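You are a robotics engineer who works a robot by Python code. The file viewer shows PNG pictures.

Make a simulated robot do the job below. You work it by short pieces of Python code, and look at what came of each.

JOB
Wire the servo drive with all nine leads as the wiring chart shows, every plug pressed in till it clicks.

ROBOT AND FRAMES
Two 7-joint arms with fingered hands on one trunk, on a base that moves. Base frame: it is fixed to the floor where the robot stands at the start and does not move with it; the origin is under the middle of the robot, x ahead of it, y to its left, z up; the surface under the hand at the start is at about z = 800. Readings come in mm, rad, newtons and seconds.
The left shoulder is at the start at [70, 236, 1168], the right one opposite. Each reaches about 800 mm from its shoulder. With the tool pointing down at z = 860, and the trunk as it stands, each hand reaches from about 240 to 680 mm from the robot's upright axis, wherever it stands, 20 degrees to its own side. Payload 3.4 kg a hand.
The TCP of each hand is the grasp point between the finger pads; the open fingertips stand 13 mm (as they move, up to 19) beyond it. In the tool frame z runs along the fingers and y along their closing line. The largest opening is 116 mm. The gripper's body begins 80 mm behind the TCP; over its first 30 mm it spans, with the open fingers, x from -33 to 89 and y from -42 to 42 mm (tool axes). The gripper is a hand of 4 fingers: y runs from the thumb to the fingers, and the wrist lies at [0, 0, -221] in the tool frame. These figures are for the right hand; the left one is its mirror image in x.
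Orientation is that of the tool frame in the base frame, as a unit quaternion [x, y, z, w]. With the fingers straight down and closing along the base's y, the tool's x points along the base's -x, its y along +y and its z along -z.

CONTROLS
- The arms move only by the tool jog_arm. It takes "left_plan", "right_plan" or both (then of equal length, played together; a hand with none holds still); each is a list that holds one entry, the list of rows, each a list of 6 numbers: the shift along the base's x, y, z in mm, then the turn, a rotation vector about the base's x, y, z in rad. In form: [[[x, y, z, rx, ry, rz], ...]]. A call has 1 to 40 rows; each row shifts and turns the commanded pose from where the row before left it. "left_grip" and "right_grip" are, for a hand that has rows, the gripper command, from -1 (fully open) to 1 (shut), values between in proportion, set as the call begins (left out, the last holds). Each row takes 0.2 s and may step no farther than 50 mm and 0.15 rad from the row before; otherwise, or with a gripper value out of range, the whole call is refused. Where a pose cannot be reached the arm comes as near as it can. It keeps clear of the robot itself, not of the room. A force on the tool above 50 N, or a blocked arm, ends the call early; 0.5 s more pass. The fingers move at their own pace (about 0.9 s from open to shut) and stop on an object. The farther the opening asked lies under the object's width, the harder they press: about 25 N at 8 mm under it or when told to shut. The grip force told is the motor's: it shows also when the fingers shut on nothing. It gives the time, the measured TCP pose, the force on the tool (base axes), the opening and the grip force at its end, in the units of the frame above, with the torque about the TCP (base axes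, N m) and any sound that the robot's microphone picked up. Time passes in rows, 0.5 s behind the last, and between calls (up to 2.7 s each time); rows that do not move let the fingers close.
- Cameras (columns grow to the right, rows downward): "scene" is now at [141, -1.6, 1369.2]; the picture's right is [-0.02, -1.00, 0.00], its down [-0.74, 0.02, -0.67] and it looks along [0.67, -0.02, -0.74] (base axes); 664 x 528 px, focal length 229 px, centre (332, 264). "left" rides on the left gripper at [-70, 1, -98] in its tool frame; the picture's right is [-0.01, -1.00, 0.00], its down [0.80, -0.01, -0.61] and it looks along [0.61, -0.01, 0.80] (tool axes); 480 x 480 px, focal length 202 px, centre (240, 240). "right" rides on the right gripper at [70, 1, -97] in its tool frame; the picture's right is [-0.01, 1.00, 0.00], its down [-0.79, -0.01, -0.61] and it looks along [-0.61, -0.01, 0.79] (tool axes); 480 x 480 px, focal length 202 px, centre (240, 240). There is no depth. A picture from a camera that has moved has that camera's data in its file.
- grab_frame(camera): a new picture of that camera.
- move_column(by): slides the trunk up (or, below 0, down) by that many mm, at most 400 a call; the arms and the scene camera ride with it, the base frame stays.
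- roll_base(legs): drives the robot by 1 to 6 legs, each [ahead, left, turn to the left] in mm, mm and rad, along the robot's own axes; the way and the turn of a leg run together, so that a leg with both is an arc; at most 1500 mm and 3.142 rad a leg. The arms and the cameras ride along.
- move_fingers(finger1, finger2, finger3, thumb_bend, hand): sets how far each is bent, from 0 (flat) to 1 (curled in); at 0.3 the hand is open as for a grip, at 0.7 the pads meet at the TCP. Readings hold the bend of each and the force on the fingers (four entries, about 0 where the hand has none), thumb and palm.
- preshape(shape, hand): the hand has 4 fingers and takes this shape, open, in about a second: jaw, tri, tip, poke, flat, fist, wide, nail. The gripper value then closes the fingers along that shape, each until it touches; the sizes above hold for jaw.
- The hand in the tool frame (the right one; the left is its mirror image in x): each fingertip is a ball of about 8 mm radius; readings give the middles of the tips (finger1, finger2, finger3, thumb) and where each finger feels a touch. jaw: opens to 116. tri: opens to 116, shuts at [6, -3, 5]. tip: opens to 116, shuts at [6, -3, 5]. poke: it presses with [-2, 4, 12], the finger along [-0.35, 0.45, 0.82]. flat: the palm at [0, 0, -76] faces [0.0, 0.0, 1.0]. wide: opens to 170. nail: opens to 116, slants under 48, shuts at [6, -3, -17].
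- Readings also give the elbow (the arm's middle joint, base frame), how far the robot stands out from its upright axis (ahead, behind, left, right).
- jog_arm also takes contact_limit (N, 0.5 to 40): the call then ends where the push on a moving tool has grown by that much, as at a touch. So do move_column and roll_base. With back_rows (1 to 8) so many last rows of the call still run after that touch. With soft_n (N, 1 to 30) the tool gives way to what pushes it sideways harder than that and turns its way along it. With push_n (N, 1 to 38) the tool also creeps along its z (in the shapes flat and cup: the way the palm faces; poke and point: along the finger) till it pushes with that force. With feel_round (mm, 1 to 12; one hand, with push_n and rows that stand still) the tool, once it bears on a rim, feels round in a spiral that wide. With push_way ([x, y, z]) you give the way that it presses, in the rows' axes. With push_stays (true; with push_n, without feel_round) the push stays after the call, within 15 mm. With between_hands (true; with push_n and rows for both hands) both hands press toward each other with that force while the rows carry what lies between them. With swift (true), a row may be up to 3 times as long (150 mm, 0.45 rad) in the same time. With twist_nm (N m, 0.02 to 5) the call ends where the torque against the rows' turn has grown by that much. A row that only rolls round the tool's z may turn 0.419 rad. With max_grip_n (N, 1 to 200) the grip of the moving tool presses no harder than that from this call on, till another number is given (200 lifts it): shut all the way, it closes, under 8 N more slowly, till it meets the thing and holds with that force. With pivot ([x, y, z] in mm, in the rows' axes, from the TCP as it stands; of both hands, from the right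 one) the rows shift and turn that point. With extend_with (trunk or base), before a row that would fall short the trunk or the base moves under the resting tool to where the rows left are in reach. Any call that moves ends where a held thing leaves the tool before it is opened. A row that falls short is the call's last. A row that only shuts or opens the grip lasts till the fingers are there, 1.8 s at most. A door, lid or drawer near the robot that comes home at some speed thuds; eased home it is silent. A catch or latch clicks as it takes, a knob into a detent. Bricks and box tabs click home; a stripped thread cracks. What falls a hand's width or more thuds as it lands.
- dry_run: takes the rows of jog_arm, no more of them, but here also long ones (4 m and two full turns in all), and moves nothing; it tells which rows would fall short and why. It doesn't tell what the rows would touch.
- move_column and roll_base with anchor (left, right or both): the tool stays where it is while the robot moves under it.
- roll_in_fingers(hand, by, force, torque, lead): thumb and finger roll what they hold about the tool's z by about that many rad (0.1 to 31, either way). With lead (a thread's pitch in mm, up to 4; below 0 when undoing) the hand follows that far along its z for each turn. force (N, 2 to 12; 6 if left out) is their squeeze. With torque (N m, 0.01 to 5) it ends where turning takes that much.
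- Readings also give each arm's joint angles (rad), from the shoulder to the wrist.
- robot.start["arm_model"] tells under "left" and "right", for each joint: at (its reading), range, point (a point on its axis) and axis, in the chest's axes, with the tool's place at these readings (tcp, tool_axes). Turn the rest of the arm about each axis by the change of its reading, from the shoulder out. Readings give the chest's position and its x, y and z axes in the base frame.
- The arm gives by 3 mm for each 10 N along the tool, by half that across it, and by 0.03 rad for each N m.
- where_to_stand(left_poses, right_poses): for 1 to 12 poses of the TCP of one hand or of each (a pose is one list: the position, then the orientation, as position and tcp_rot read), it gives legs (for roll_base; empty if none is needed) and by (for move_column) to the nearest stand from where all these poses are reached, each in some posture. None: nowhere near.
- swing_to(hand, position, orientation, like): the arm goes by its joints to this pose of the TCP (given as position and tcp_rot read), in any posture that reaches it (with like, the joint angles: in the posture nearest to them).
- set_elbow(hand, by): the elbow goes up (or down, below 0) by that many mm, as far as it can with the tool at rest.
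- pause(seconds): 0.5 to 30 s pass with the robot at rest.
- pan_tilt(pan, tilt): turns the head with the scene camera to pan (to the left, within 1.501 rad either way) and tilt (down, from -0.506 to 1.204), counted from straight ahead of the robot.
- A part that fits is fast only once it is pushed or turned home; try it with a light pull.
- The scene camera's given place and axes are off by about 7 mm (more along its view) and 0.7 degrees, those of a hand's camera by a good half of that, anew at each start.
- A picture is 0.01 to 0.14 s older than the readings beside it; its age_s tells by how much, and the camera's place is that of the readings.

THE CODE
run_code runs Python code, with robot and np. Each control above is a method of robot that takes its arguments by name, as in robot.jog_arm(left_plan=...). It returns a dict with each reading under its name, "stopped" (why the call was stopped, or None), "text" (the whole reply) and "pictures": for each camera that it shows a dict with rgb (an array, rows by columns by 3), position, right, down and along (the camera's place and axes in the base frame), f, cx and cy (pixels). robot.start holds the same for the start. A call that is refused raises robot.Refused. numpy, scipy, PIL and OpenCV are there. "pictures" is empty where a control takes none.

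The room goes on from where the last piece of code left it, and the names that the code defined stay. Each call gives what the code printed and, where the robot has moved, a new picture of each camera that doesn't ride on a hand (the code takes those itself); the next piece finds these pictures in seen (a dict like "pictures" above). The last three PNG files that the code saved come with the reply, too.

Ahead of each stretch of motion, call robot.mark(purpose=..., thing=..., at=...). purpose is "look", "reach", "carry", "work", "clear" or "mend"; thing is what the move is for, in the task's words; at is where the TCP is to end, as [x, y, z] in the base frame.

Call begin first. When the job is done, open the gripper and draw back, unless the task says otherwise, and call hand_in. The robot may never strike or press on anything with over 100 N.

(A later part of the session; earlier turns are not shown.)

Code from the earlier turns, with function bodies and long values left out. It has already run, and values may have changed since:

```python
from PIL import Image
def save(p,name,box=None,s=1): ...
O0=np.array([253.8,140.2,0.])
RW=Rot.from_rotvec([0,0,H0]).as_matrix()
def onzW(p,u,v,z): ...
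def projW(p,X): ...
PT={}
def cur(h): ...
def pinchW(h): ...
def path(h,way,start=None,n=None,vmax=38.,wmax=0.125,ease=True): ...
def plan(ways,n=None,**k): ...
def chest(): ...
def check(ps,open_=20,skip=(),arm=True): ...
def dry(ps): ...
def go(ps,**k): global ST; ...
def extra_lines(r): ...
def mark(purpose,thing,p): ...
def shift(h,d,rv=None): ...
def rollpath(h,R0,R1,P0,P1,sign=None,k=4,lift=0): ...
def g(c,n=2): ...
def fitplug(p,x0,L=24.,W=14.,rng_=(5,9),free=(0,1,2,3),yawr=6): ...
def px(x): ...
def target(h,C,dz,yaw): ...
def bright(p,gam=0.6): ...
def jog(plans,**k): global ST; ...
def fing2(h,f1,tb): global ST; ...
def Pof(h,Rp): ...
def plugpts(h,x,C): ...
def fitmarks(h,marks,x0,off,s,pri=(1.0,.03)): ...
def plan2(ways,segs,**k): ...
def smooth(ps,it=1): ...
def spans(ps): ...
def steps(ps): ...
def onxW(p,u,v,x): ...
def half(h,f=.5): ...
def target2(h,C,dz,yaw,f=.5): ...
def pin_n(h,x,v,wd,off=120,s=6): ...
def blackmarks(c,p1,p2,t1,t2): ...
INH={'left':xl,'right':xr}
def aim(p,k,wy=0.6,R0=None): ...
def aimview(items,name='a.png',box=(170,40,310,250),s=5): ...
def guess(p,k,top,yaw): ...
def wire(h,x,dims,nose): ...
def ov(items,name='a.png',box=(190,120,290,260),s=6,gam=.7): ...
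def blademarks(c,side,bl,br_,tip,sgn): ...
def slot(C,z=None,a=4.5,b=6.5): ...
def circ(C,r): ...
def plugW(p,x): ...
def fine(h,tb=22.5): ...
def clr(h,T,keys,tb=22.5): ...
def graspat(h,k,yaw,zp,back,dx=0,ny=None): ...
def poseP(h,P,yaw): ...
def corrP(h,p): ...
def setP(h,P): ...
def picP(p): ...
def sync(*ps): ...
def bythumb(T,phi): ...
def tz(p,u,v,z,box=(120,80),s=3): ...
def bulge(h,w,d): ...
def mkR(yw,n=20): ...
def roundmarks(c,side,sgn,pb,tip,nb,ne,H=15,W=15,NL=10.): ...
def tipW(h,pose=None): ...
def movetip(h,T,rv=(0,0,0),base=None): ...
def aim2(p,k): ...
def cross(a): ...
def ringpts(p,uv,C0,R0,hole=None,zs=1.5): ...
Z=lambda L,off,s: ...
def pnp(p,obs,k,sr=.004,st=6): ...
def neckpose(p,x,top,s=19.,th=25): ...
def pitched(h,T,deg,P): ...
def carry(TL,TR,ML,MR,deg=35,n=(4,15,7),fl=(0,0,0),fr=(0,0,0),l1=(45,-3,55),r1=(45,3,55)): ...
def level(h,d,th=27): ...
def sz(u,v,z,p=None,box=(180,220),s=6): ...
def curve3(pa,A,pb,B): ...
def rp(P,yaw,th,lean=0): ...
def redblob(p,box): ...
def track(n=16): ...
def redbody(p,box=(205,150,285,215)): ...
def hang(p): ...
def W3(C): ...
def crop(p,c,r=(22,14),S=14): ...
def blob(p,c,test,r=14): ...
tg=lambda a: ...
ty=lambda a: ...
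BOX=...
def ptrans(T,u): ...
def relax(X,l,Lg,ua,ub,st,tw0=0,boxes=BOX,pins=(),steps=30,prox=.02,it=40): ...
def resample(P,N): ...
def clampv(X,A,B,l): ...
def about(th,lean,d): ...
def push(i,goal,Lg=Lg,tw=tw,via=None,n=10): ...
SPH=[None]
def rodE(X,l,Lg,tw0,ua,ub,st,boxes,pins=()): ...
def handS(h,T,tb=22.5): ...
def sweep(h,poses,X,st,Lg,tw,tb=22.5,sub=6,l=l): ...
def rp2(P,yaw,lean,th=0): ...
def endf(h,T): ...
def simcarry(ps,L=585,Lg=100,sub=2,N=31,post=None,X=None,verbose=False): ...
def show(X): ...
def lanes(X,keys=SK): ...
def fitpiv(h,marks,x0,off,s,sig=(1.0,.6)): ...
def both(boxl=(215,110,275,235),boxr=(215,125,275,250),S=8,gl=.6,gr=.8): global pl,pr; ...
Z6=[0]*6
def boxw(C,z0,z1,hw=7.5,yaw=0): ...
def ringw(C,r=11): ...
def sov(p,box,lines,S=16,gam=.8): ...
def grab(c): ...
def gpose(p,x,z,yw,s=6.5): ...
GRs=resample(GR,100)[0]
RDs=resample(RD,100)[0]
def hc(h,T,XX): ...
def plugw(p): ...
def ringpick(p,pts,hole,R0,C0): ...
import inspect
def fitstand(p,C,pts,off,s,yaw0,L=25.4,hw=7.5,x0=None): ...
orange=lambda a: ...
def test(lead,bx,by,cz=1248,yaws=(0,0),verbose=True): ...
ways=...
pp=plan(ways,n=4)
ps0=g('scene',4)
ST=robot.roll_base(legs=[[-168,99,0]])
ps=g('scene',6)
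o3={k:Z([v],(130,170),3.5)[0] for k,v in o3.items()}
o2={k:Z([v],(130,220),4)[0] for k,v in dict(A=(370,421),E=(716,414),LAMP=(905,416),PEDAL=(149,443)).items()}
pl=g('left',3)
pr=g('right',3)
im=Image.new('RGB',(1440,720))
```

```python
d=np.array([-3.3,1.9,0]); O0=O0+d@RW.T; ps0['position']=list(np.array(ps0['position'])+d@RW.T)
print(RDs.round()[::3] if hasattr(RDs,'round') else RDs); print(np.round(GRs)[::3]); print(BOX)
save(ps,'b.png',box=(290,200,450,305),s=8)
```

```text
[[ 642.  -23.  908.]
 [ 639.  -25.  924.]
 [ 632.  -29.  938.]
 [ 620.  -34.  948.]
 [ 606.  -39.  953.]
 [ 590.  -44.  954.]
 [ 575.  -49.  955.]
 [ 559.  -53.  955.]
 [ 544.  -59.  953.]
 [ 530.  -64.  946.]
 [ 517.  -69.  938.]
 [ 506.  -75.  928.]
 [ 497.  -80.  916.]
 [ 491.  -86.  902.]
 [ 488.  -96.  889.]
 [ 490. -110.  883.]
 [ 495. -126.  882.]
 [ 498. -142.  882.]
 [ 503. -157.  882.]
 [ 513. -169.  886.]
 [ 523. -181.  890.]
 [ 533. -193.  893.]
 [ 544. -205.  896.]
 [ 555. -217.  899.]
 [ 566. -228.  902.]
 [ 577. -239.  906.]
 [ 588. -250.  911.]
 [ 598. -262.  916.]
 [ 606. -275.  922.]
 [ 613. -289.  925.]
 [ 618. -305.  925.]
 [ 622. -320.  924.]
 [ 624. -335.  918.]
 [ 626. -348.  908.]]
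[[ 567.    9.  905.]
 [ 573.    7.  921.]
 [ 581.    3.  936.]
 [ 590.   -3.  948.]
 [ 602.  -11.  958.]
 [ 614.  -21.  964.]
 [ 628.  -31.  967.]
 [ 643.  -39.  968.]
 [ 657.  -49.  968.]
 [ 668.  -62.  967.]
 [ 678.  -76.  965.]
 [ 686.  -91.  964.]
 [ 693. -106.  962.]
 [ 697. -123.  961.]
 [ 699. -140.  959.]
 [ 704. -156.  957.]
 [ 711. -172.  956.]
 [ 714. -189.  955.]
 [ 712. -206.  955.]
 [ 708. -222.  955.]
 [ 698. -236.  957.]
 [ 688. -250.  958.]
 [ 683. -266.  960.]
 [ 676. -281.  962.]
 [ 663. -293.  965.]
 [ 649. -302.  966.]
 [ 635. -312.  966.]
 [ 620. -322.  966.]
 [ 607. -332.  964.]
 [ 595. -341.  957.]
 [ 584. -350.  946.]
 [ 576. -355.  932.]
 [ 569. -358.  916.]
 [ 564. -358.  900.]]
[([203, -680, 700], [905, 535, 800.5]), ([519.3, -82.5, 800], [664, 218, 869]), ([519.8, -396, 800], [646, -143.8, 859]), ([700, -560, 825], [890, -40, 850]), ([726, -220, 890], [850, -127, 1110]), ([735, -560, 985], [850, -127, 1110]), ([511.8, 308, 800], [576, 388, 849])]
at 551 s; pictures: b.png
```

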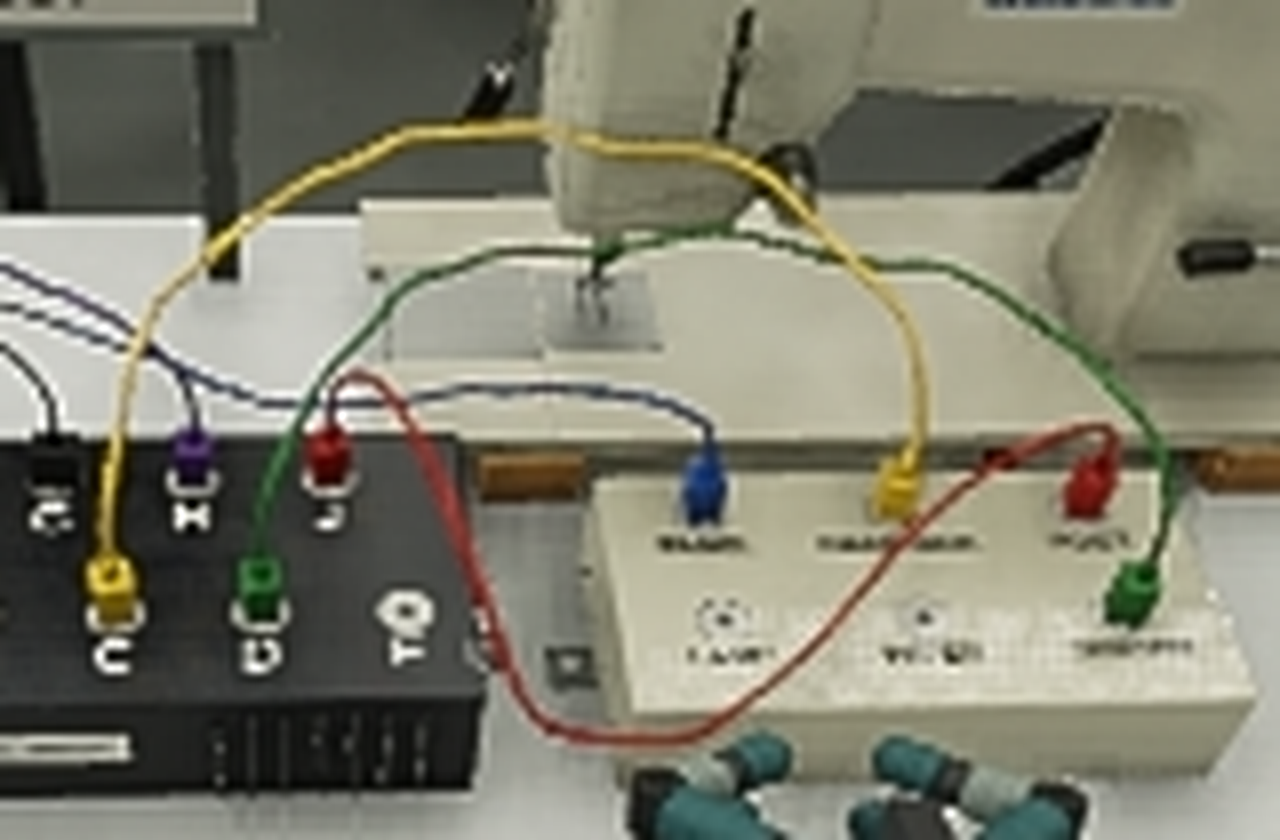

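```python
Ry=[(1412,243),(1400,275),(1380,305),(1350,332),(1300,345),(1230,345),(1170,345),(1120,338),(1080,338),(1040,332),(1010,305),(1000,275),(998,255)]
Ry=Z(Ry,(-480,0),1.5)
Ay=Z([(108,500),(125,380),(160,300),(230,235),(320,178),(420,135),(530,128),(640,148),(730,155),(800,210),(870,275),(915,340),(922,420)],(290,200),8)
print('yellow'); YL=curve3(ps,Ay,pr,Ry)
Rr=Z([(1240,262),(1236,295),(1231,328),(1235,280),(1232,252),(1200,228),(1150,202),(1110,190),(1085,187),(1050,198),(1010,226),(975,262),(945,281),(925,275),(919,255)],(-480,0),1.5)
Ar=Z([(358,375),(400,405),(440,490),(470,560),(495,630),(520,690),(560,730),(640,740),(700,733),(760,690),(830,630),(900,545),(970,480),(1050,438),(1100,428)],(290,200),8)
print('red'); RD2=curve3(ps,Ar,pr,Rr)
im=sov(ps,(290,200,450,305),[RDs,GRs],S=8); im.save('b.png')
```

```text
yellow
[569.5  68.2 932.5] 0.3
[598.7  60.6 969.3] 0.4
[628.7  47.5 983.6] 0.3
[660.3  20.5 989.9] 0.1
[690.  -16.  995.1] 0.5
[713.8 -58.1 998.8] 0.3
[ 723.7 -105.5  994.9] 0.3
[ 717.5 -152.3  989.2] 0.1
[ 713.3 -190.1  988.6] 0.1
[ 686.6 -216.4  980.8] 0.2
[ 659.3 -242.8  968.8] 0.2
[ 645.3 -264.3  945.1] 0.1
[ 628.7 -271.3  914.3] 0.0
red
[625.1 -30.8 945.8] 0.1
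[591.2 -45.7 962.5] 0.4
[556.1 -59.8 952. ] 0.0
[582.6 -78.2 878.9] 0.1
[532.3 -83.4 895.8] 0.1
[488.3 -87.5 916.3] 0.1
[465.3 -99.2 923.6] 0.1
[ 490.2 -137.4  880.3] 0.2
[ 501.2 -164.4  868.6] 0.2
[ 525.5 -193.5  863.5] 0.2
[ 550.5 -225.7  870.6] 0.5
[ 587.7 -260.9  880.7] 0.1
[ 609.5 -291.6  897.5] 0.4
[ 620.  -324.4  912. ] 0.1
[ 628.4 -349.2  909.3] 0.1
at 551 s; pictures: b.png
```

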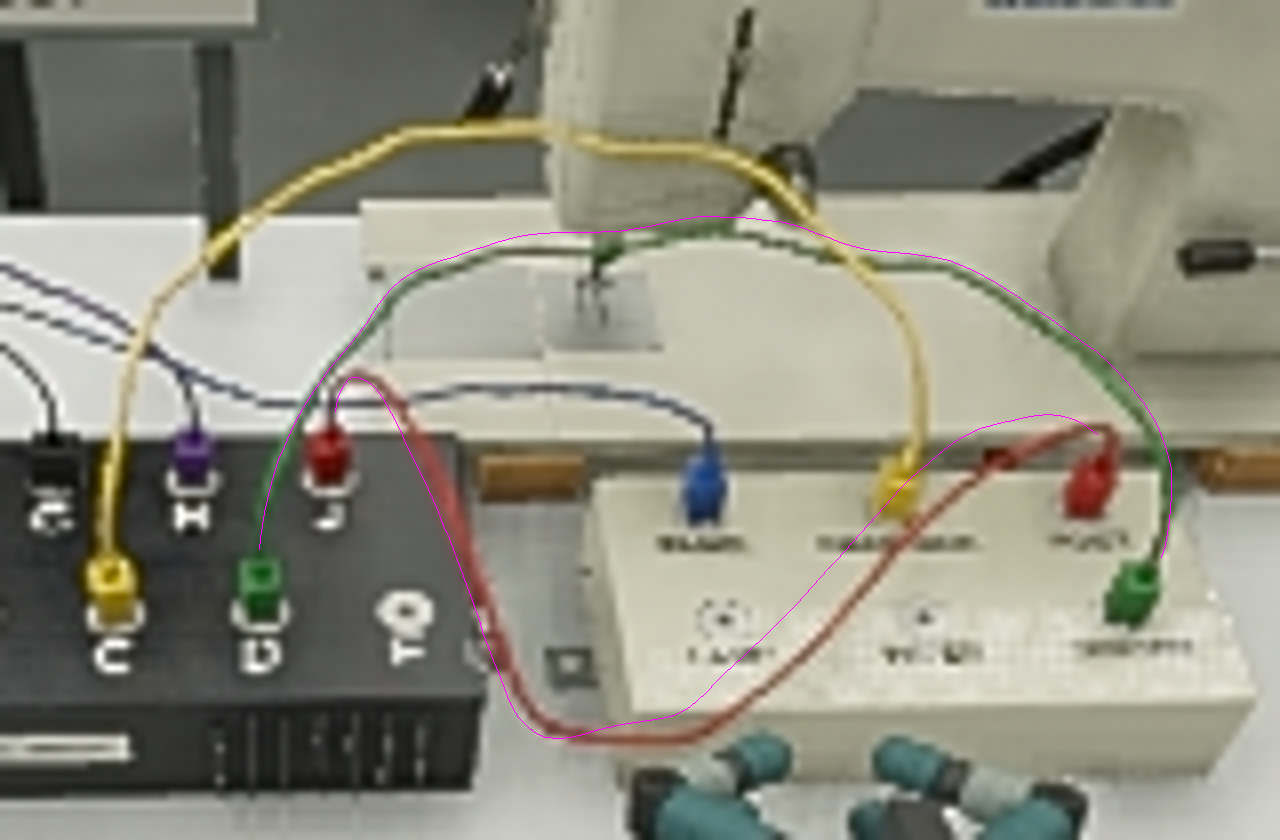

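```python
RDs=resample([(640,-23,908),(637,-26,930),(625,-32,946),(591,-46,959),(556,-60,952),(520,-74,935),(495,-88,912),(485,-108,892),(490,-137,879),(501,-164,869),(525,-193,864),(550,-226,871),(588,-261,881),(609,-292,897),(620,-324,912),(627,-349,908)],100)[0]
YLs=resample(np.vstack([[562,69,905],YL,[625,-271,895]]),100)[0]
for k in ('orangeL','orangeR'):
    uv=blob(ps,projW(ps,PT[k]),orange,r=10); PT[k]=onzW(ps,*uv,810); print(k,PT[k])
sync(pl,pr)
HL=poseP('left',[PT['orangeL'][0],PT['orangeL'][1]-6.5,852],90); HR=poseP('right',[PT['orangeR'][0],PT['orangeR'][1]+6.5,852],-90)
ways={h:rollpath(h,cur(h)[0],T[0],pinchW(h),Pof(h,T),k=5,lift=l_) for h,T,l_ in (('left',HL,20),('right',HR,15))}
pp=plan(ways); check(pp,open_=30); steps(pp); dry(pp)
print(min(hc('right',T,RDs) for T in pp['right']))
```

```text
orangeL [322.1 457.1 810. ]
orangeR [ 328.8 -148.9  810. ]
left 19 rows; clearance (44.0, 'table', 'tip', 18) margin 0.02 err 60.9 [0.93, 1.35, -1.54, 1.99, 0.85, -1.4, -2.31]
right 19 rows; clearance (44.0, 'table', 'tip', 18) margin 0.12 err 0.0 [1.34, 0.34, -1.97, 1.77, 1.23, -1.6, -1.6]
left 19 max step 19.1 turn 0.122
right 19 max step 11.3 turn 0.122
left hand would fall short: row 2, 3, 4, 5, 6, 7, 8, 9, 10 (row 2: joint 4 at its end (1 is at the shoulder); short by 4.0 mm and 0.035 rad; another posture of the arm reaches the last pose; with extend_with the robot looks for a place from which the rows are in reach)
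left fingertips at the last pose, as now bent (base frame): [[621.0, 536.0, 852.0], [615.0, 492.0, 856.0], [657.0, 485.0, 856.0], [666.0, 527.0, 851.0]]
right fingertips at the last pose, as now bent (base frame): [[527.0, -50.0, 853.0], [536.0, -7.0, 857.0], [577.0, -15.0, 857.0], [572.0, -58.0, 853.0]]
75
at 551 s; pictures: scene
```

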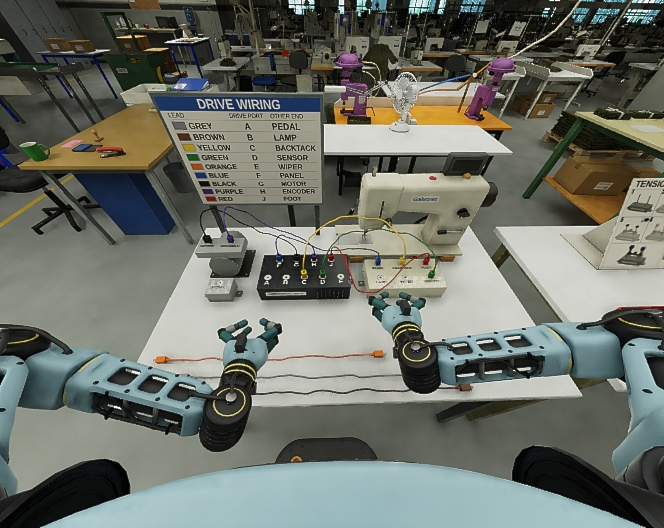

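```python
ways['left']=bulge('left',rollpath('left',cur('left')[0],HL[0],pinchW('left'),Pof('left',HL),k=6),(60,0,-5))
ways['right']=bulge('right',rollpath('right',cur('right')[0],HR[0],pinchW('right'),Pof('right',HR),k=6),(10,0,5))
pp=plan(ways); check(pp,open_=30); steps(pp); r=dry(pp)
if 'short' not in r['text']:
    mark('reach','orange lead',Pof('left',HL)); go(pp)
    pl=g('left',1); pl=g('left',5); pr=g('right',5)
    im=Image.new('RGB',(1440,960)); im.paste(Image.fromarray(bright(pl,.8)['rgb']).crop((180,90,300,250)).resize((720,960),Image.BICUBIC),(0,0)); im.paste(Image.fromarray(pr['rgb']).crop((180,90,300,250)).resize((720,960),Image.BICUBIC),(720,0)); im.save('a.png')
    print(picP(pl),picP(pr))
```

```text
left 19 rows; clearance (44.0, 'table', 'tip', 18) margin 0.03 err 0.1 [1.05, 1.35, -1.68, 1.99, 0.87, -1.39, -2.29]
right 19 rows; clearance (44.0, 'table', 'tip', 18) margin 0.14 err 0.0 [1.34, 0.34, -1.97, 1.77, 1.23, -1.6, -1.6]
left 19 max step 21.5 turn 0.122
right 19 max step 11.1 turn 0.122
every row is in reach
left fingertips at the last pose, as now bent (base frame): [[621.0, 536.0, 852.0], [616.0, 492.0, 856.0], [657.0, 485.0, 856.0], [666.0, 527.0, 851.0]]
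right fingertips at the last pose, as now bent (base frame): [[527.0, -50.0, 853.0], [536.0, -7.0, 857.0], [577.0, -15.0, 857.0], [571.0, -58.0, 853.0]]
left pinch [320.  453.3 851.3] err [-2.   2.7 -0.7] [ 0.1 -0.2  0.2] F [ 0.2 -0.2 -0.8] q [1.49, 1.32, -2.15, 2.0, 0.92, -1.32, -2.22]
right pinch [ 327.1 -139.3  852.3] err [-1.6  3.   0.3] [-0.  -0.  -0.2] F [-0.5  0.1  0.4] q [1.48, 0.28, -2.11, 1.79, 1.34, -1.48, -1.55]
[320.8 451.2 850.2] [ 326.2 -141.1  851.8]
at 556 s; pictures: scene, a.png
```

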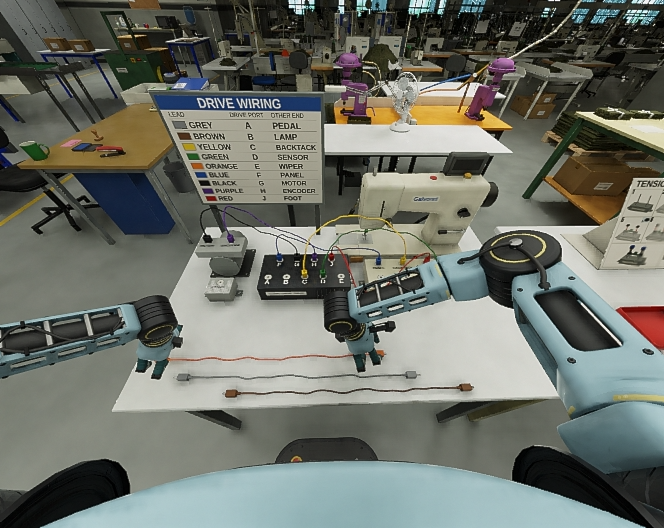

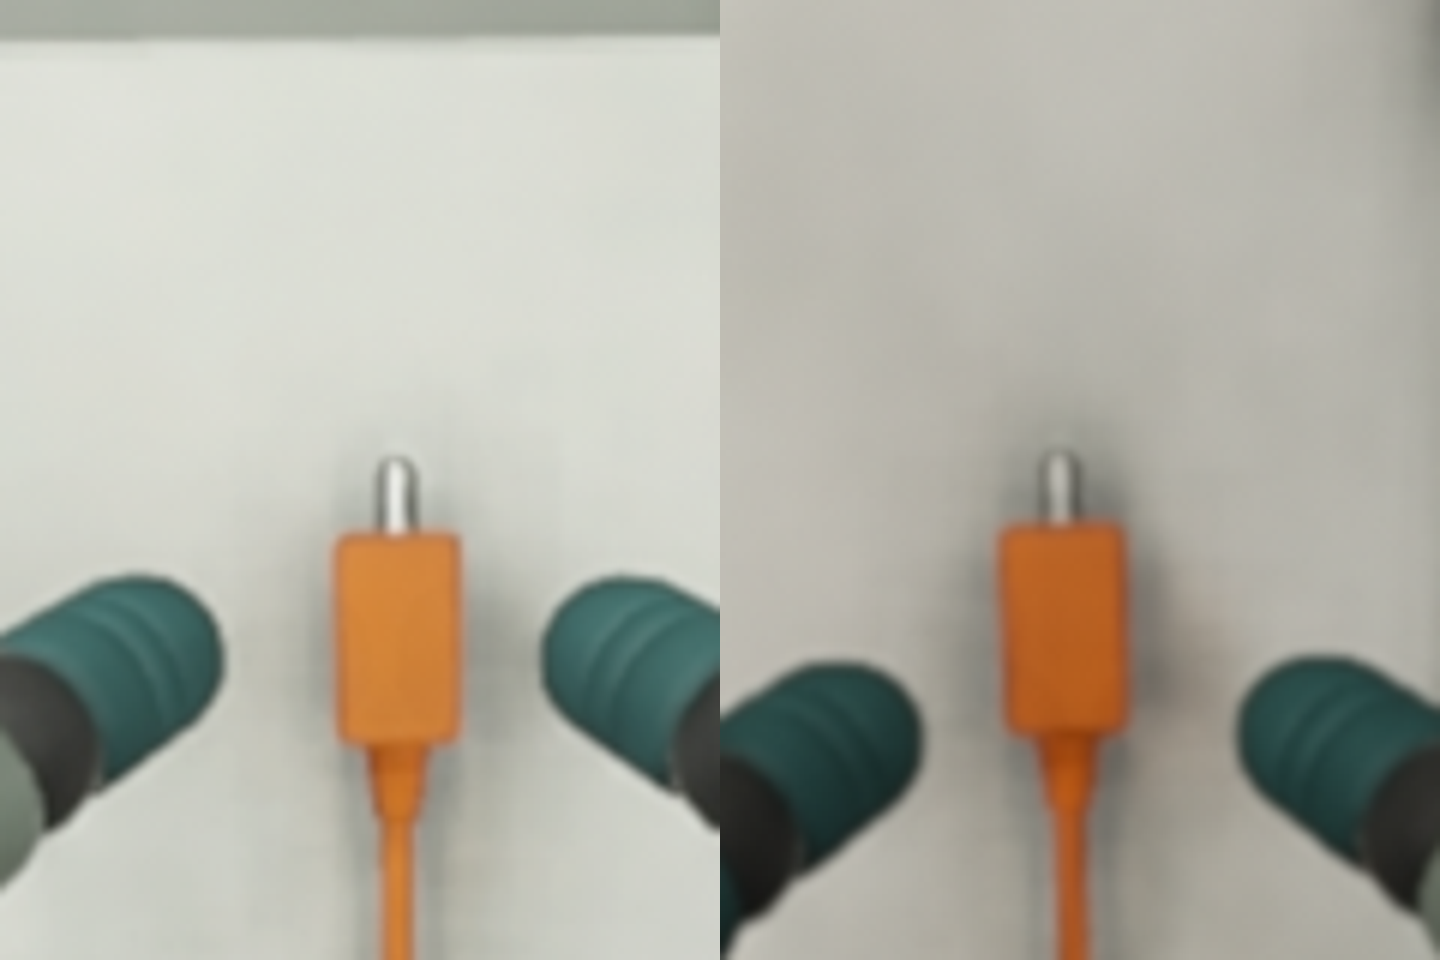

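```python
sync(pl,pr)
X={}
for p,k,yw in ((pl,'orangeL',90),(pr,'orangeR',-90)):
    h=p['cam']; x=fitplug(p,guess(p,k,815.5,yw),L=25.4,W=15); X[h]=x; print(h,px(x),plugW(p,x))
ov([(pl,X['left'],(25.4,15,15),10),(pr,X['right'],(25.4,15,15),10)],box=(205,150,275,240),s=9,gam=1)
ps=g('scene',4); save(ps,'b.png',box=(110,330,490,410),s=4)
```

```text
left [s 1.4 lat 2.0 top -34.9 yaw -0.8 pitch 0.0] (array([323. , 452.6, 815.4]), np.float64(91.06508055529459))
right [s 10.1 lat -2.0 top -35.4 yaw -0.3 pitch 0.0] (array([ 328.2, -151.3,  816.4]), np.float64(-89.84206434291357))
at 556 s; pictures: a.png, b.png
```

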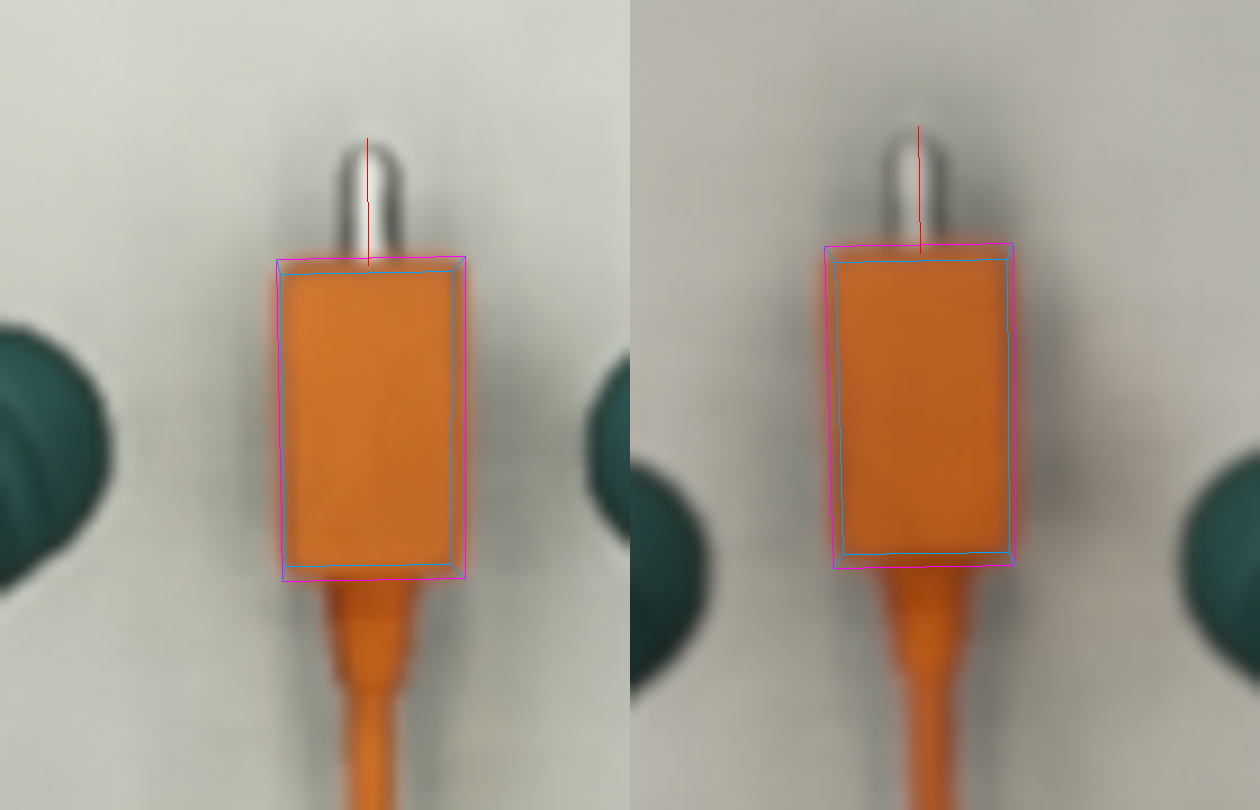

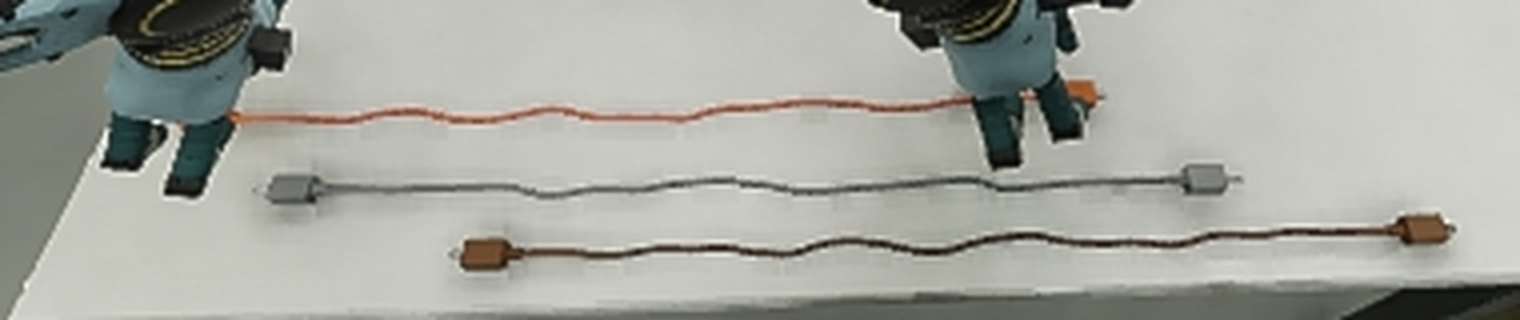

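```python
GL=gpose(pl,X['left'],810.9+pinchW('left')[2]*0,91); GR=gpose(pr,X['right'],811.5,-89.9)
print(Pof('left',GL),Pof('right',GR),pinchW('left'),pinchW('right'))
pp={h:path(h,[(T[0],T[1]+[0,0,16]),T],n=5) for h,T in (('left',GL),('right',GR))}
check(pp,open_=30); mark('reach','orange lead',Pof('left',GL)); go(pp)
pl=g('left',1); pl=g('left',5); pr=g('right',5); sync(pl,pr)
for p in (pl,pr):
    h=p['cam']; x=fitplug(p,np.array([6.5,0,4.5,0,0]),L=25.4,W=15,rng_=(4,4)); X[h]=x; print(h,px(x),plugW(p,x),picP(p))
ov([(pl,X['left'],(25.4,15,15),10),(pr,X['right'],(25.4,15,15),10)],box=(200,135,280,245),s=8,gam=1)
```

```text
[322.9 446.7 811.2] [ 328.5 -144.3  811.6] [320.6 451.8 850.6] [ 326.4 -140.6  851.9]
left 5 rows; clearance (3.2, 'table', 'tip', 4) margin 0.54 err 0.0 [1.06, 1.25, -1.78, 1.88, 0.84, -1.31, -2.22]
right 5 rows; clearance (3.6, 'table', 'tip', 4) margin 0.48 err 0.0 [1.28, 0.3, -2.02, 1.67, 1.18, -1.52, -1.61]
left pinch [322.7 445.3 812.4] err [-0.3 -1.5  1.2] [-0.1  0.1 -0.3] F [-0.2 -0.   0.2] q [1.4, 1.22, -2.17, 1.9, 0.9, -1.24, -2.14]
right pinch [ 330.1 -146.4  812.6] err [ 1.6 -2.2  0.9] [-0.1  0.2  0.2] F [-0.1 -0.1  0. ] q [1.4, 0.25, -2.16, 1.69, 1.29, -1.42, -1.57]
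left [s 7.0 lat -0.6 top 3.4 yaw 0.5 pitch 0.0] (array([321.6, 452.4, 815.8]), np.float64(90.21479718500305)) [322.3 445.5 812.4]
right [s 5.1 lat 0.3 top 3.4 yaw -0.3 pitch 0.0] (array([ 329. , -152.4,  816.4]), np.float64(-89.2989912768314)) [ 329.3 -147.4  813. ]
at 557 s; pictures: scene, a.png
```

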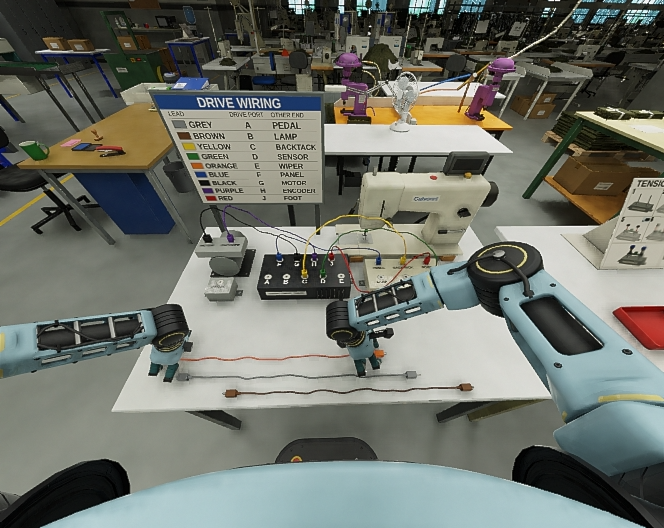

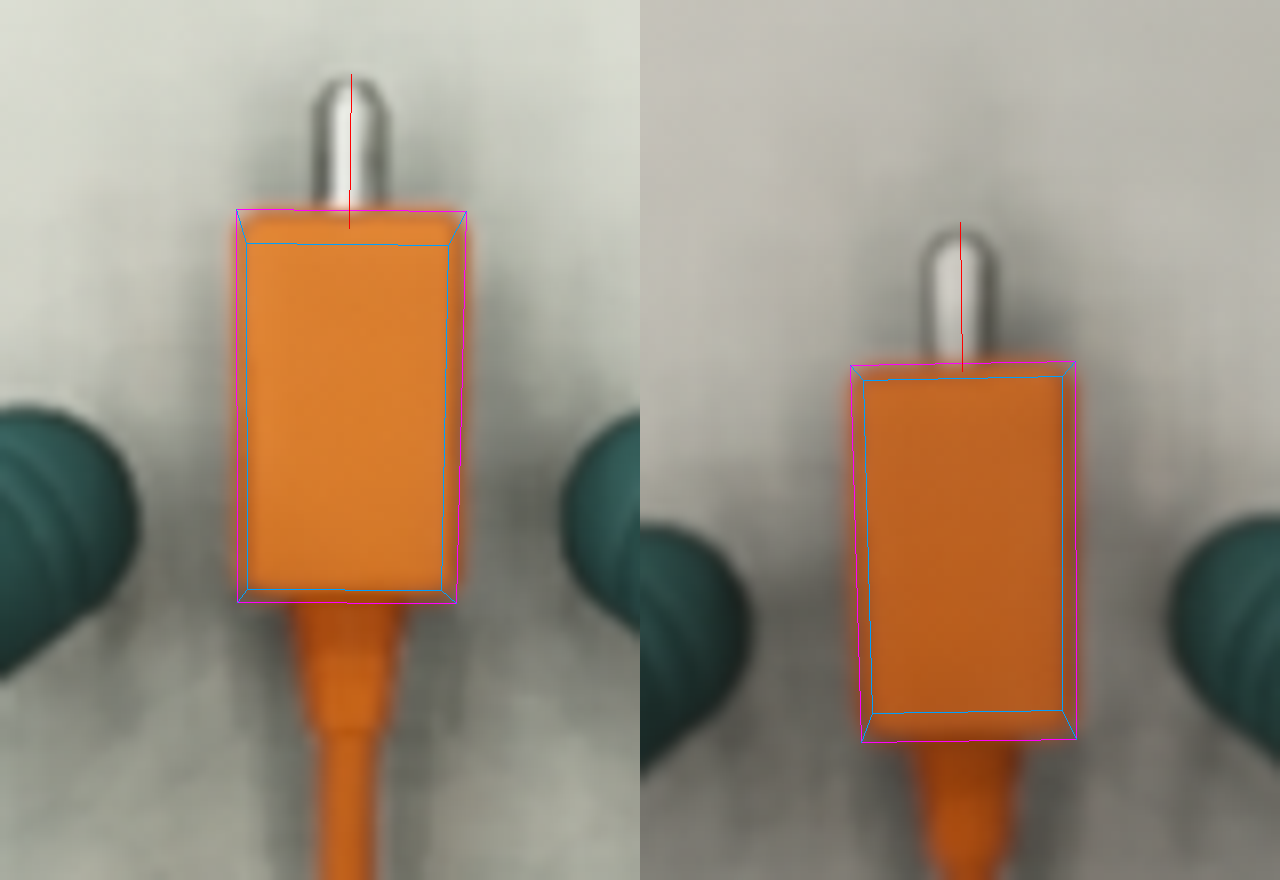

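```python
jog({'left':[[-.2,.2,-1.1]]*2+[Z6],'right':[[0,.5,-1.1]]*2+[Z6]},contact_limit=2); print(ST['stopped'])
pl0=g('left',3); pr0=g('right',3)
for p in (pl0,pr0):
    h=p['cam']; x=fitplug(p,np.array([6.5,0,5.5,0,0]),L=25.4,W=15,rng_=(3,3)); X[h]=x; print(h,px(x),picP(p))
fing2('left',0.685,0.675); fing2('right',0.685,0.675)
both(boxl=(200,135,280,245),boxr=(200,135,280,245),S=8,gl=1,gr=1)
```

```text
left pinch [321.3 447.  811. ] F [-0.3 -0.2  0.5] mean [0. 0. 0.] M [-0.04, -0.01, -0.01] fing 0.1 0.1
right pinch [ 330.1 -144.9  809.9] F [0.7 1.1 2.8] mean [0. 0. 0.] M [-0.03, -0.06, 0.01] fing 0.0 2.3
  > stopped in row 3 (right hand): the force on the tool changed by as much as was asked; the commanded pose now lies on the row's line, as far along as the tool got
stopped in row 3 (right hand): the force on the tool changed by as much as was asked; the commanded pose now lies on the row's line, as far along as the tool got
left [s 6.4 lat 0.9 top 3.8 yaw 0.3 pitch 0.0] [321.7 446.5 812. ]
right [s 6.4 lat 0.7 top 4.7 yaw -0.3 pitch 0.0] [ 329.7 -146.1  811.1]
left bend [0.66, 0.66, 0.66, 0.67] forces [8.7, 0.0, 0.0, 0.0, 7.6, 0.1] tips [-18.9, 14.4, 5.5] [-19.1, -13.5, 4.2] F [-0.4 -0.3  0.7]
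right bend [0.65, 0.66, 0.66, 0.66] forces [9.7, 0.0, 0.0, 0.0, 4.1, 0.0] tips [19.2, 15.2, 7.7] [18.3, -12.5, 3.9] F [-1.   0.4  3.6]
left pinch [321.4 446.3 812.4] tip [320.1 475.9 812.3]
right pinch [ 329.2 -145.2  812.3] tip [ 328.7 -170.8  809.5]
at 561 s; pictures: scene, a.png
```

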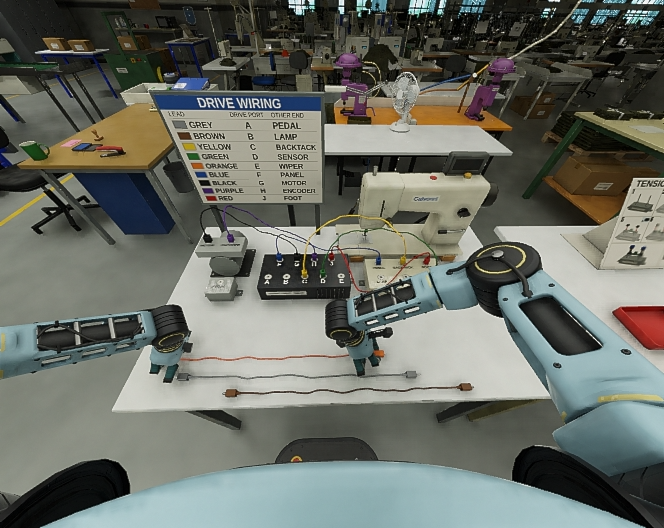

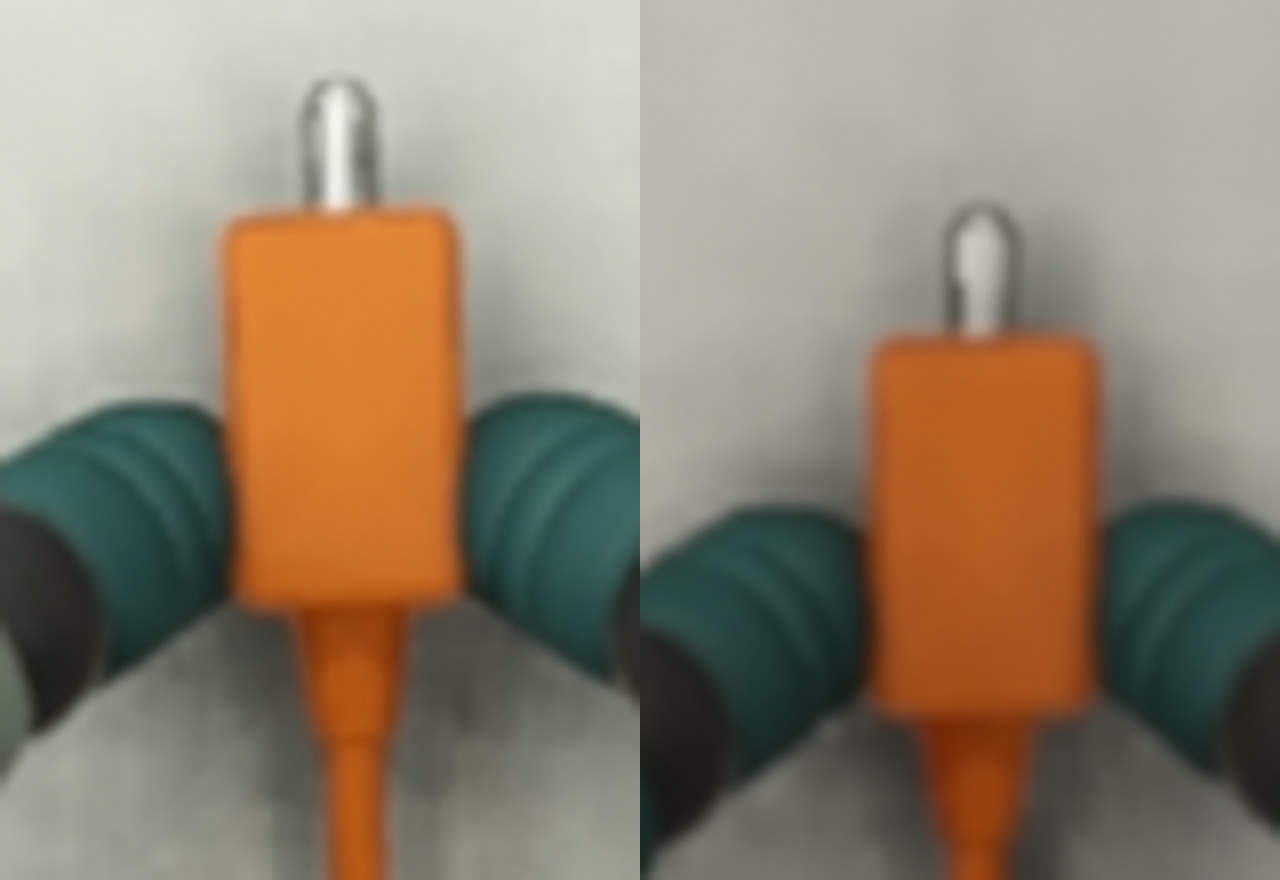

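```python
nan=np.nan
G0={h:np.r_[X[h],0.] for h in X}
INH['left']=fitpiv('left',roundmarks([(222,215),(458,207),(463,606),(238,612)],None,1,342,(340,74),353,358),G0['left'],(200,135),8)
INH['right']=fitpiv('right',roundmarks([(231,338),(460,335),(456,716),(234,718)],None,1,343,(343,201),337,337),G0['right'],(200,135),8)
G0={h:INH[h].copy() for h in INH}
sync(pl,pr)
def sep(ps):
    return min(np.linalg.norm(handS('left',a)[0][:,None]-handS('right',b)[0][None],axis=2).min() for a,b in zip(ps['left'],ps['right']))
import time
def trial(ML,MR,TL,TR,deg=55,n=(4,17,11),fl=(-48,0,50),fr=(-48,0,50),l1=(45,-20,55),r1=(45,-3,55),L=590,keys=('LAMP','B','E','WIPER')):
    pp=carry(TL,TR,ML,MR,deg=deg,n=n,fl=fl,fr=fr,l1=l1,r1=r1); check(pp,open_=14); steps(pp)
    sp=[np.linalg.norm(endf('left',a)[0]-endf('right',b)[0]) for a,b in zip(pp['left'],pp['right'])]; print('span',np.round(sp).astype(int).tolist())
    t0=time.time(); Xh,Xf,hist,st=simcarry(pp,L=L); print('held',show(Xh)); print('free',show(Xf),round(time.time()-t0))
    for h in pp: print(h,'to red,green,yellow',[min(hc(h,T,C) for T in pp[h]) for C in (RDs,GRs,YLs)])
    return pp,Xh,Xf,hist
print(np.linalg.norm(endf('left',cur('left'))[0]-endf('right',cur('right'))[0]))
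TL=target('left',PT['E']+[0,12,0],115,0); TR=target('right',PT['WIPER'],90,0)
print(Pof('left',TL),Pof('right',TR))
pp,Xh,Xf,hist=trial([620,130,1070],[620,-380,1060],TL,TR)
```

```text
left [s 6.7 lat -0.9 top 4.2 yaw -1.7 pitch -0.6] roll 2.5 res [0.3, 0.3, -0.2, 0.1, -0.3, -0.1, 0.3, -0.1, 0.1, 0.0, -0.1, -0.1, 0.1, 0.0, -0.2, 0.0]
right [s 6.8 lat 1.6 top 4.3 yaw 0.8 pitch 2.7] roll -1.9 res [0.2, -0.5, -0.1, 0.1, -0.4, 0.3, 0.1, 0.1, -0.2, 0.0, -0.1, 0.0, 0.3, 0.0, 0.2, 0.0]
579.059776543082
[ 559.2  -38.4 1003.8] [ 561.7 -272.8  968.3]
left 34 rows; clearance (8.9, 'table', 'tip', 0) margin 0.37 err 0.0 [1.39, 0.17, -1.79, 1.6, 0.2, -1.35, 0.14]
right 34 rows; clearance (8.8, 'table', 'tip', 0) margin 0.19 err 1.4 [1.12, 1.15, -1.56, 1.95, 0.07, -0.77, -0.08]
left 34 max step 35.3 turn 0.095
right 34 max step 27.9 turn 0.096
span [579, 577, 573, 568, 563, 558, 554, 550, 547, 543, 540, 536, 533, 530, 527, 524, 521, 518, 515, 513, 511, 494, 451, 397, 349, 309, 276, 252, 239, 235, 234, 235, 235, 235]
held [[592, -32, 1044], [657, -21, 1003], [686, -41, 931], [694, -107, 889], [684, -181, 915], [654, -226, 975], [593, -260, 1009]]
free [[592, -36, 1045], [662, -34, 1010], [699, -58, 943], [713, -123, 901], [699, -197, 924], [662, -240, 981], [593, -265, 1010]] 12
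left to red,green,yellow [41, 56, 79]
right to red,green,yellow [38, 55, 76]
at 561 s; pictures: none, as the robot has not moved
```

```python
TL=target('left',PT['E']+[0,11,0],98,0); TR=target('right',PT['WIPER'],58,0)
pp,Xh,Xf,hist=trial([615,135,1062],[615,-375,1052],TL,TR,deg=52,n=(4,17,12))
r=dry(pp)
```

```text
left 35 rows; clearance (8.9, 'table', 'tip', 0) margin 0.39 err 0.0 [1.32, 0.17, -1.77, 1.57, 0.14, -1.34, 0.13]
right 35 rows; clearance (8.8, 'table', 'tip', 0) margin 0.43 err 0.0 [1.03, 1.11, -1.54, 1.88, -0.04, -0.74, -0.01]
left 35 max step 33.5 turn 0.096
right 35 max step 27.4 turn 0.097
span [579, 577, 573, 568, 563, 558, 554, 550, 547, 543, 540, 536, 533, 530, 527, 524, 521, 519, 516, 513, 511, 495, 455, 405, 360, 320, 288, 262, 245, 236, 234, 235, 236, 237, 237]
held [[593, -33, 1026], [656, -22, 983], [682, -40, 910], [690, -103, 863], [682, -178, 886], [654, -225, 945], [592, -260, 978]]
free [[593, -37, 1028], [662, -34, 992], [698, -55, 923], [712, -118, 877], [699, -193, 896], [661, -238, 951], [593, -264, 979]] 11
left to red,green,yellow [24, 44, 71]
right to red,green,yellow [38, 53, 64]
every row is in reach
left fingertips at the last pose, as now bent (base frame): [[793.0, -6.0, 985.0], [786.0, -14.0, 1029.0], [795.0, 28.0, 1030.0], [798.0, 20.0, 986.0]]
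right fingertips at the last pose, as now bent (base frame): [[761.0, -210.0, 933.0], [758.0, -202.0, 979.0], [753.0, -244.0, 979.0], [758.0, -237.0, 934.0]]
at 561 s; pictures: scene
```

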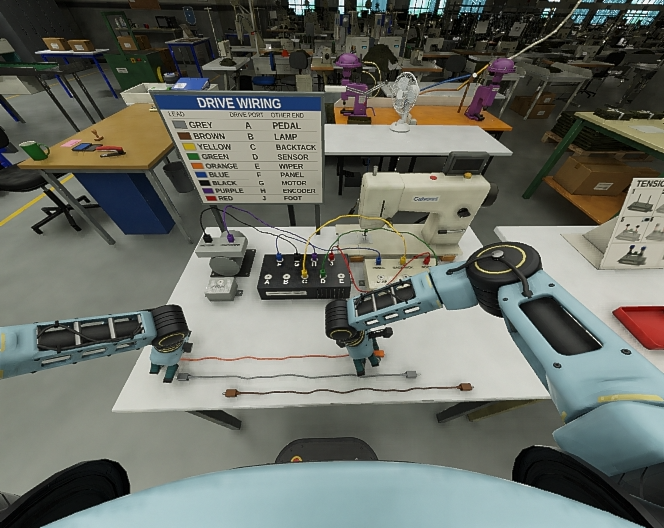

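```python
for i in range(0,len(hist),2):
    XX=resample(hist[i],100)[0]
    print(i,'mid',XX[50].round(),'minz %.0f'%XX[:,2].min(),[round(np.linalg.norm(XX[:,None]-C[None],axis=2).min()) for C in (RDs,GRs,YLs)],Pof('left',pp['left'][i]).round(),Pof('right',pp['right'][i]).round())
```

```text
0 mid [324. 148. 802.] minz 802 [172, 256, 259] [323. 446. 817.] [ 330. -145.  817.]
2 mid [325. 144. 802.] minz 802 [149, 256, 261] [337. 439. 845.] [ 345. -146.  844.]
4 mid [325. 134. 803.] minz 802 [118, 232, 248] [363. 424. 870.] [ 371. -151.  870.]
6 mid [345. 108. 826.] minz 824 [102, 213, 224] [378. 392. 908.] [ 385. -175.  907.]
8 mid [365.  79. 858.] minz 855 [94, 196, 201] [393. 358. 946.] [ 399. -201.  944.]
10 mid [384.  49. 889.] minz 887 [88, 179, 180] [411. 323. 980.] [ 417. -228.  977.]
12 mid [404.  19. 919.] minz 917 [82, 162, 160] [ 436.  289. 1008.] [ 440. -255. 1004.]
14 mid [427. -11. 946.] minz 943 [75, 147, 138] [ 467.  255. 1029.] [ 470. -281. 1024.]
16 mid [454. -41. 970.] minz 967 [70, 121, 114] [ 504.  221. 1044.] [ 506. -308. 1037.]
18 mid [486. -72. 991.] minz 989 [65, 97, 92] [ 546.  186. 1054.] [ 547. -335. 1046.]
20 mid [ 523. -102. 1010.] minz 1009 [65, 88, 79] [ 591.  152. 1060.] [ 592. -362. 1050.]
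22 mid [ 533. -115. 1008.] minz 1005 [60, 82, 88] [ 604.  101. 1059.] [ 605. -355. 1048.]
24 mid [ 521. -120.  989.] minz 988 [50, 72, 76] [ 585.   41. 1052.] [ 586. -320. 1037.]
26 mid [ 517. -125.  972.] minz 972 [41, 74, 94] [ 570.   -5. 1042.] [ 572. -293. 1021.]
28 mid [ 524. -126.  953.] minz 953 [25, 59, 88] [ 562.  -32. 1030.] [ 564. -277. 1003.]
30 mid [ 547. -120.  922.] minz 921 [28, 34, 70] [ 559.  -39. 1016.] [ 562. -273.  981.]
32 mid [ 566. -115.  903.] minz 902 [28, 20, 62] [559. -39. 997.] [ 562. -273.  952.]
34 mid [ 588. -111.  887.] minz 887 [25, 7, 53] [559. -39. 987.] [ 562. -273.  936.]
at 561 s; pictures: none, as the robot has not moved
```

```python
def carry2(TL,TR,ML,MR,NL,NR,deg=50,deg2=45,n=(4,16,7,9),fl=(-48,0,50),fr=(-48,0,50),l1=(45,-20,55),r1=(45,-3,55)):
    ways={}
    for h,T,M,N_,f,d in (('left',TL,ML,NL,fl,l1),('right',TR,MR,NR,fr,r1)):
        a0=shift(h,np.array(d)*[.2,.2,.45]); a1=shift(h,d); Tm=pitched(h,T,deg,M); N_=np.array(N_,float)
        w=bulge(h,rollpath(h,a1[0],Tm[0],Pof(h,a1),M,k=6),f); PTg=Pof(h,T)
        ways[h]=[[a0,a1],w,[pitched(h,T,deg2,N_)],[pitched(h,T,deg2*.35,[PTg[0]*.75+N_[0]*.25,PTg[1],PTg[2]*.55+N_[2]*.45]),T]]
    return smooth(plan2(ways,n))
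def simcarry2(ps,L=590,Lg=100,sub=2,N=31,obst=None,steps_=5):
    l=L/(N-2); prev={h:cur(h) for h in ps}; st={'a':0}; a,na,wa=endf('left',prev['left']); b,nb,wb=endf('right',prev['right'])
    t=np.linspace(0,1,N); X=(a+na*l/2)[None]*(1-t[:,None])+(b+nb*l/2)[None]*t[:,None]; X[2:-2,0]+=3*np.sin(t[2:-2]*6*np.pi); X[2:-2,2]-=4; hist=[]
    for i in range(len(ps['left'])):
        P={h:path(h,[ps[h][i]],start=prev[h],n=sub,ease=False) for h in ps}
        for j in range(sub):
            a,na,wa=endf('left',P['left'][j]); b,nb,wb=endf('right',P['right'][j])
            X[0]=a+na*l/2;X[1]=a-na*l/2;X[-1]=b+nb*l/2;X[-2]=b-nb*l/2
            S=[handS(h,P[h][j],14) for h in ps]; C=[q[0][7:] for q in S]; rr=[q[1][7:] for q in S]
            if obst is not None and i>18: C.append(obst); rr.append(np.full(len(obst),6.))
            SPH[0]=(np.vstack(C),np.concatenate(rr))
            X=relax(X,l,Lg,wa,wb,st,steps=steps_,it=25,prox=.01)
        prev={h:ps[h][i] for h in ps}; hist.append(X.copy())
    X=relax(X,l,Lg,wa,wb,st,steps=40); SPH[0]=None
    return X,hist
OB=np.vstack([resample(GRs,70)[0][8:-8],resample(YLs,70)[0][10:-10]])
def trial2(pp,L=590,Lg=100):
    check(pp,open_=14); steps(pp)
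    print('span',[round(np.linalg.norm(endf('left',a)[0]-endf('right',b)[0])) for a,b in zip(pp['left'],pp['right'])])
    for h in pp: print(h,'to red,green,yellow',[min(hc(h,T,C) for T in pp[h]) for C in (RDs,GRs,YLs)])
    Xh,hist=simcarry2(pp,L=L,Lg=Lg,obst=OB)
    for i in range(16,len(hist),2):
        XX=resample(hist[i],100)[0]; print(i,'mid',XX[50].round(),'minz %.0f'%XX[:,2].min(),[round(np.linalg.norm(XX[:,None]-C[None],axis=2).min()) for C in (RDs,GRs,YLs)])
    print('held',show(Xh)); return Xh
pp=carry2(TL,TR,[625,125,1090],[625,-375,1085],[650,-25,1095],[650,-290,1085],deg=52,deg2=45,n=(4,17,7,10))
Xh=trial2(pp)
```

```text
left 40 rows; clearance (8.9, 'table', 'tip', 0) margin 0.14 err 27.6 [1.33, 0.16, -1.77, 1.57, 0.14, -1.34, 0.13]
right 40 rows; clearance (8.8, 'table', 'tip', 0) margin 0.12 err 7.4 [1.03, 1.11, -1.54, 1.88, -0.04, -0.75, -0.01]
left 40 max step 30.0 turn 0.096
right 40 max step 28.1 turn 0.097
span [579, 577, 573, 568, 562, 557, 553, 548, 544, 540, 536, 532, 528, 524, 521, 517, 513, 510, 507, 504, 501, 490, 465, 431, 397, 364, 330, 297, 270, 256, 249, 243, 239, 236, 234, 234, 235, 236, 237, 237]
left to red,green,yellow [24, 44, 88]
right to red,green,yellow [39, 49, 64]
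16 mid [470. -46. 980.] minz 978 [67, 117, 103]
18 mid [ 502.  -76. 1002.] minz 1000 [66, 100, 88]
20 mid [ 540. -107. 1023.] minz 1021 [71, 89, 85]
22 mid [ 560. -125. 1024.] minz 1023 [72, 83, 90]
24 mid [ 561. -131. 1010.] minz 1010 [64, 75, 87]
26 mid [ 564. -135.  996.] minz 996 [55, 64, 70]
28 mid [ 574. -135.  982.] minz 981 [47, 41, 42]
30 mid [ 597. -131.  955.] minz 954 [44, 15, 26]
32 mid [ 620. -132.  930.] minz 930 [45, 6, 17]
34 mid [ 641. -134.  911.] minz 911 [50, 6, 6]
36 mid [ 658. -132.  900.] minz 900 [51, 6, 6]
38 mid [ 676. -132.  891.] minz 891 [34, 6, 7]
held [[593, -46, 1026], [654, -60, 981], [686, -77, 909], [706, -135, 860], [699, -209, 885], [661, -244, 947], [593, -265, 979]]
at 561 s; pictures: none, as the robot has not moved
```

```python
src=inspect.getsource(simcarry2).replace('prox=.01','prox=prox').replace('steps_=5','steps_=5,prox=.001').replace('it=25','it=40'); exec(src)
pp=carry2(TL,TR,[610,125,1075],[610,-375,1070],[620,-25,1078],[620,-288,1068],deg=52,deg2=45,n=(4,17,7,10))
t0=time.time(); Xh=trial2(pp); print(time.time()-t0)
```

```text
left 40 rows; clearance (8.9, 'table', 'tip', 0) margin 0.15 err 0.3 [1.32, 0.17, -1.77, 1.57, 0.14, -1.34, 0.13]
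right 40 rows; clearance (8.8, 'table', 'tip', 0) margin 0.42 err 0.0 [1.03, 1.11, -1.54, 1.88, -0.04, -0.74, -0.01]
left 40 max step 28.9 turn 0.096
right 40 max step 27.3 turn 0.097
span [579, 577, 573, 568, 562, 557, 553, 549, 544, 540, 536, 532, 529, 525, 521, 518, 514, 511, 508, 504, 501, 490, 464, 430, 397, 363, 329, 295, 268, 254, 248, 243, 238, 235, 234, 234, 235, 236, 237, 237]
left to red,green,yellow [24, 44, 85]
right to red,green,yellow [39, 51, 64]
16 mid [494. -48. 959.] minz 959 [37, 84, 75]
18 mid [533. -79. 977.] minz 977 [31, 60, 57]
20 mid [ 576. -109.  992.] minz 991 [37, 47, 53]
22 mid [ 610. -127.  984.] minz 984 [46, 34, 41]
24 mid [ 644. -131.  955.] minz 955 [51, 6, 12]
26 mid [ 653. -139.  945.] minz 945 [63, 5, 6]
28 mid [ 649. -141.  941.] minz 941 [62, 6, 6]
30 mid [ 649. -141.  929.] minz 929 [60, 6, 5]
32 mid [ 655. -138.  904.] minz 904 [57, 6, 5]
34 mid [ 674. -138.  880.] minz 880 [56, 5, 6]
36 mid [ 691. -138.  869.] minz 869 [51, 6, 6]
38 mid [ 703. -138.  864.] minz 863 [33, 6, 7]
held [[593, -47, 1026], [656, -65, 984], [688, -88, 914], [708, -148, 866], [701, -222, 887], [665, -259, 948], [594, -270, 979]]
36.234917402267456
at 561 s; pictures: none, as the robot has not moved
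```

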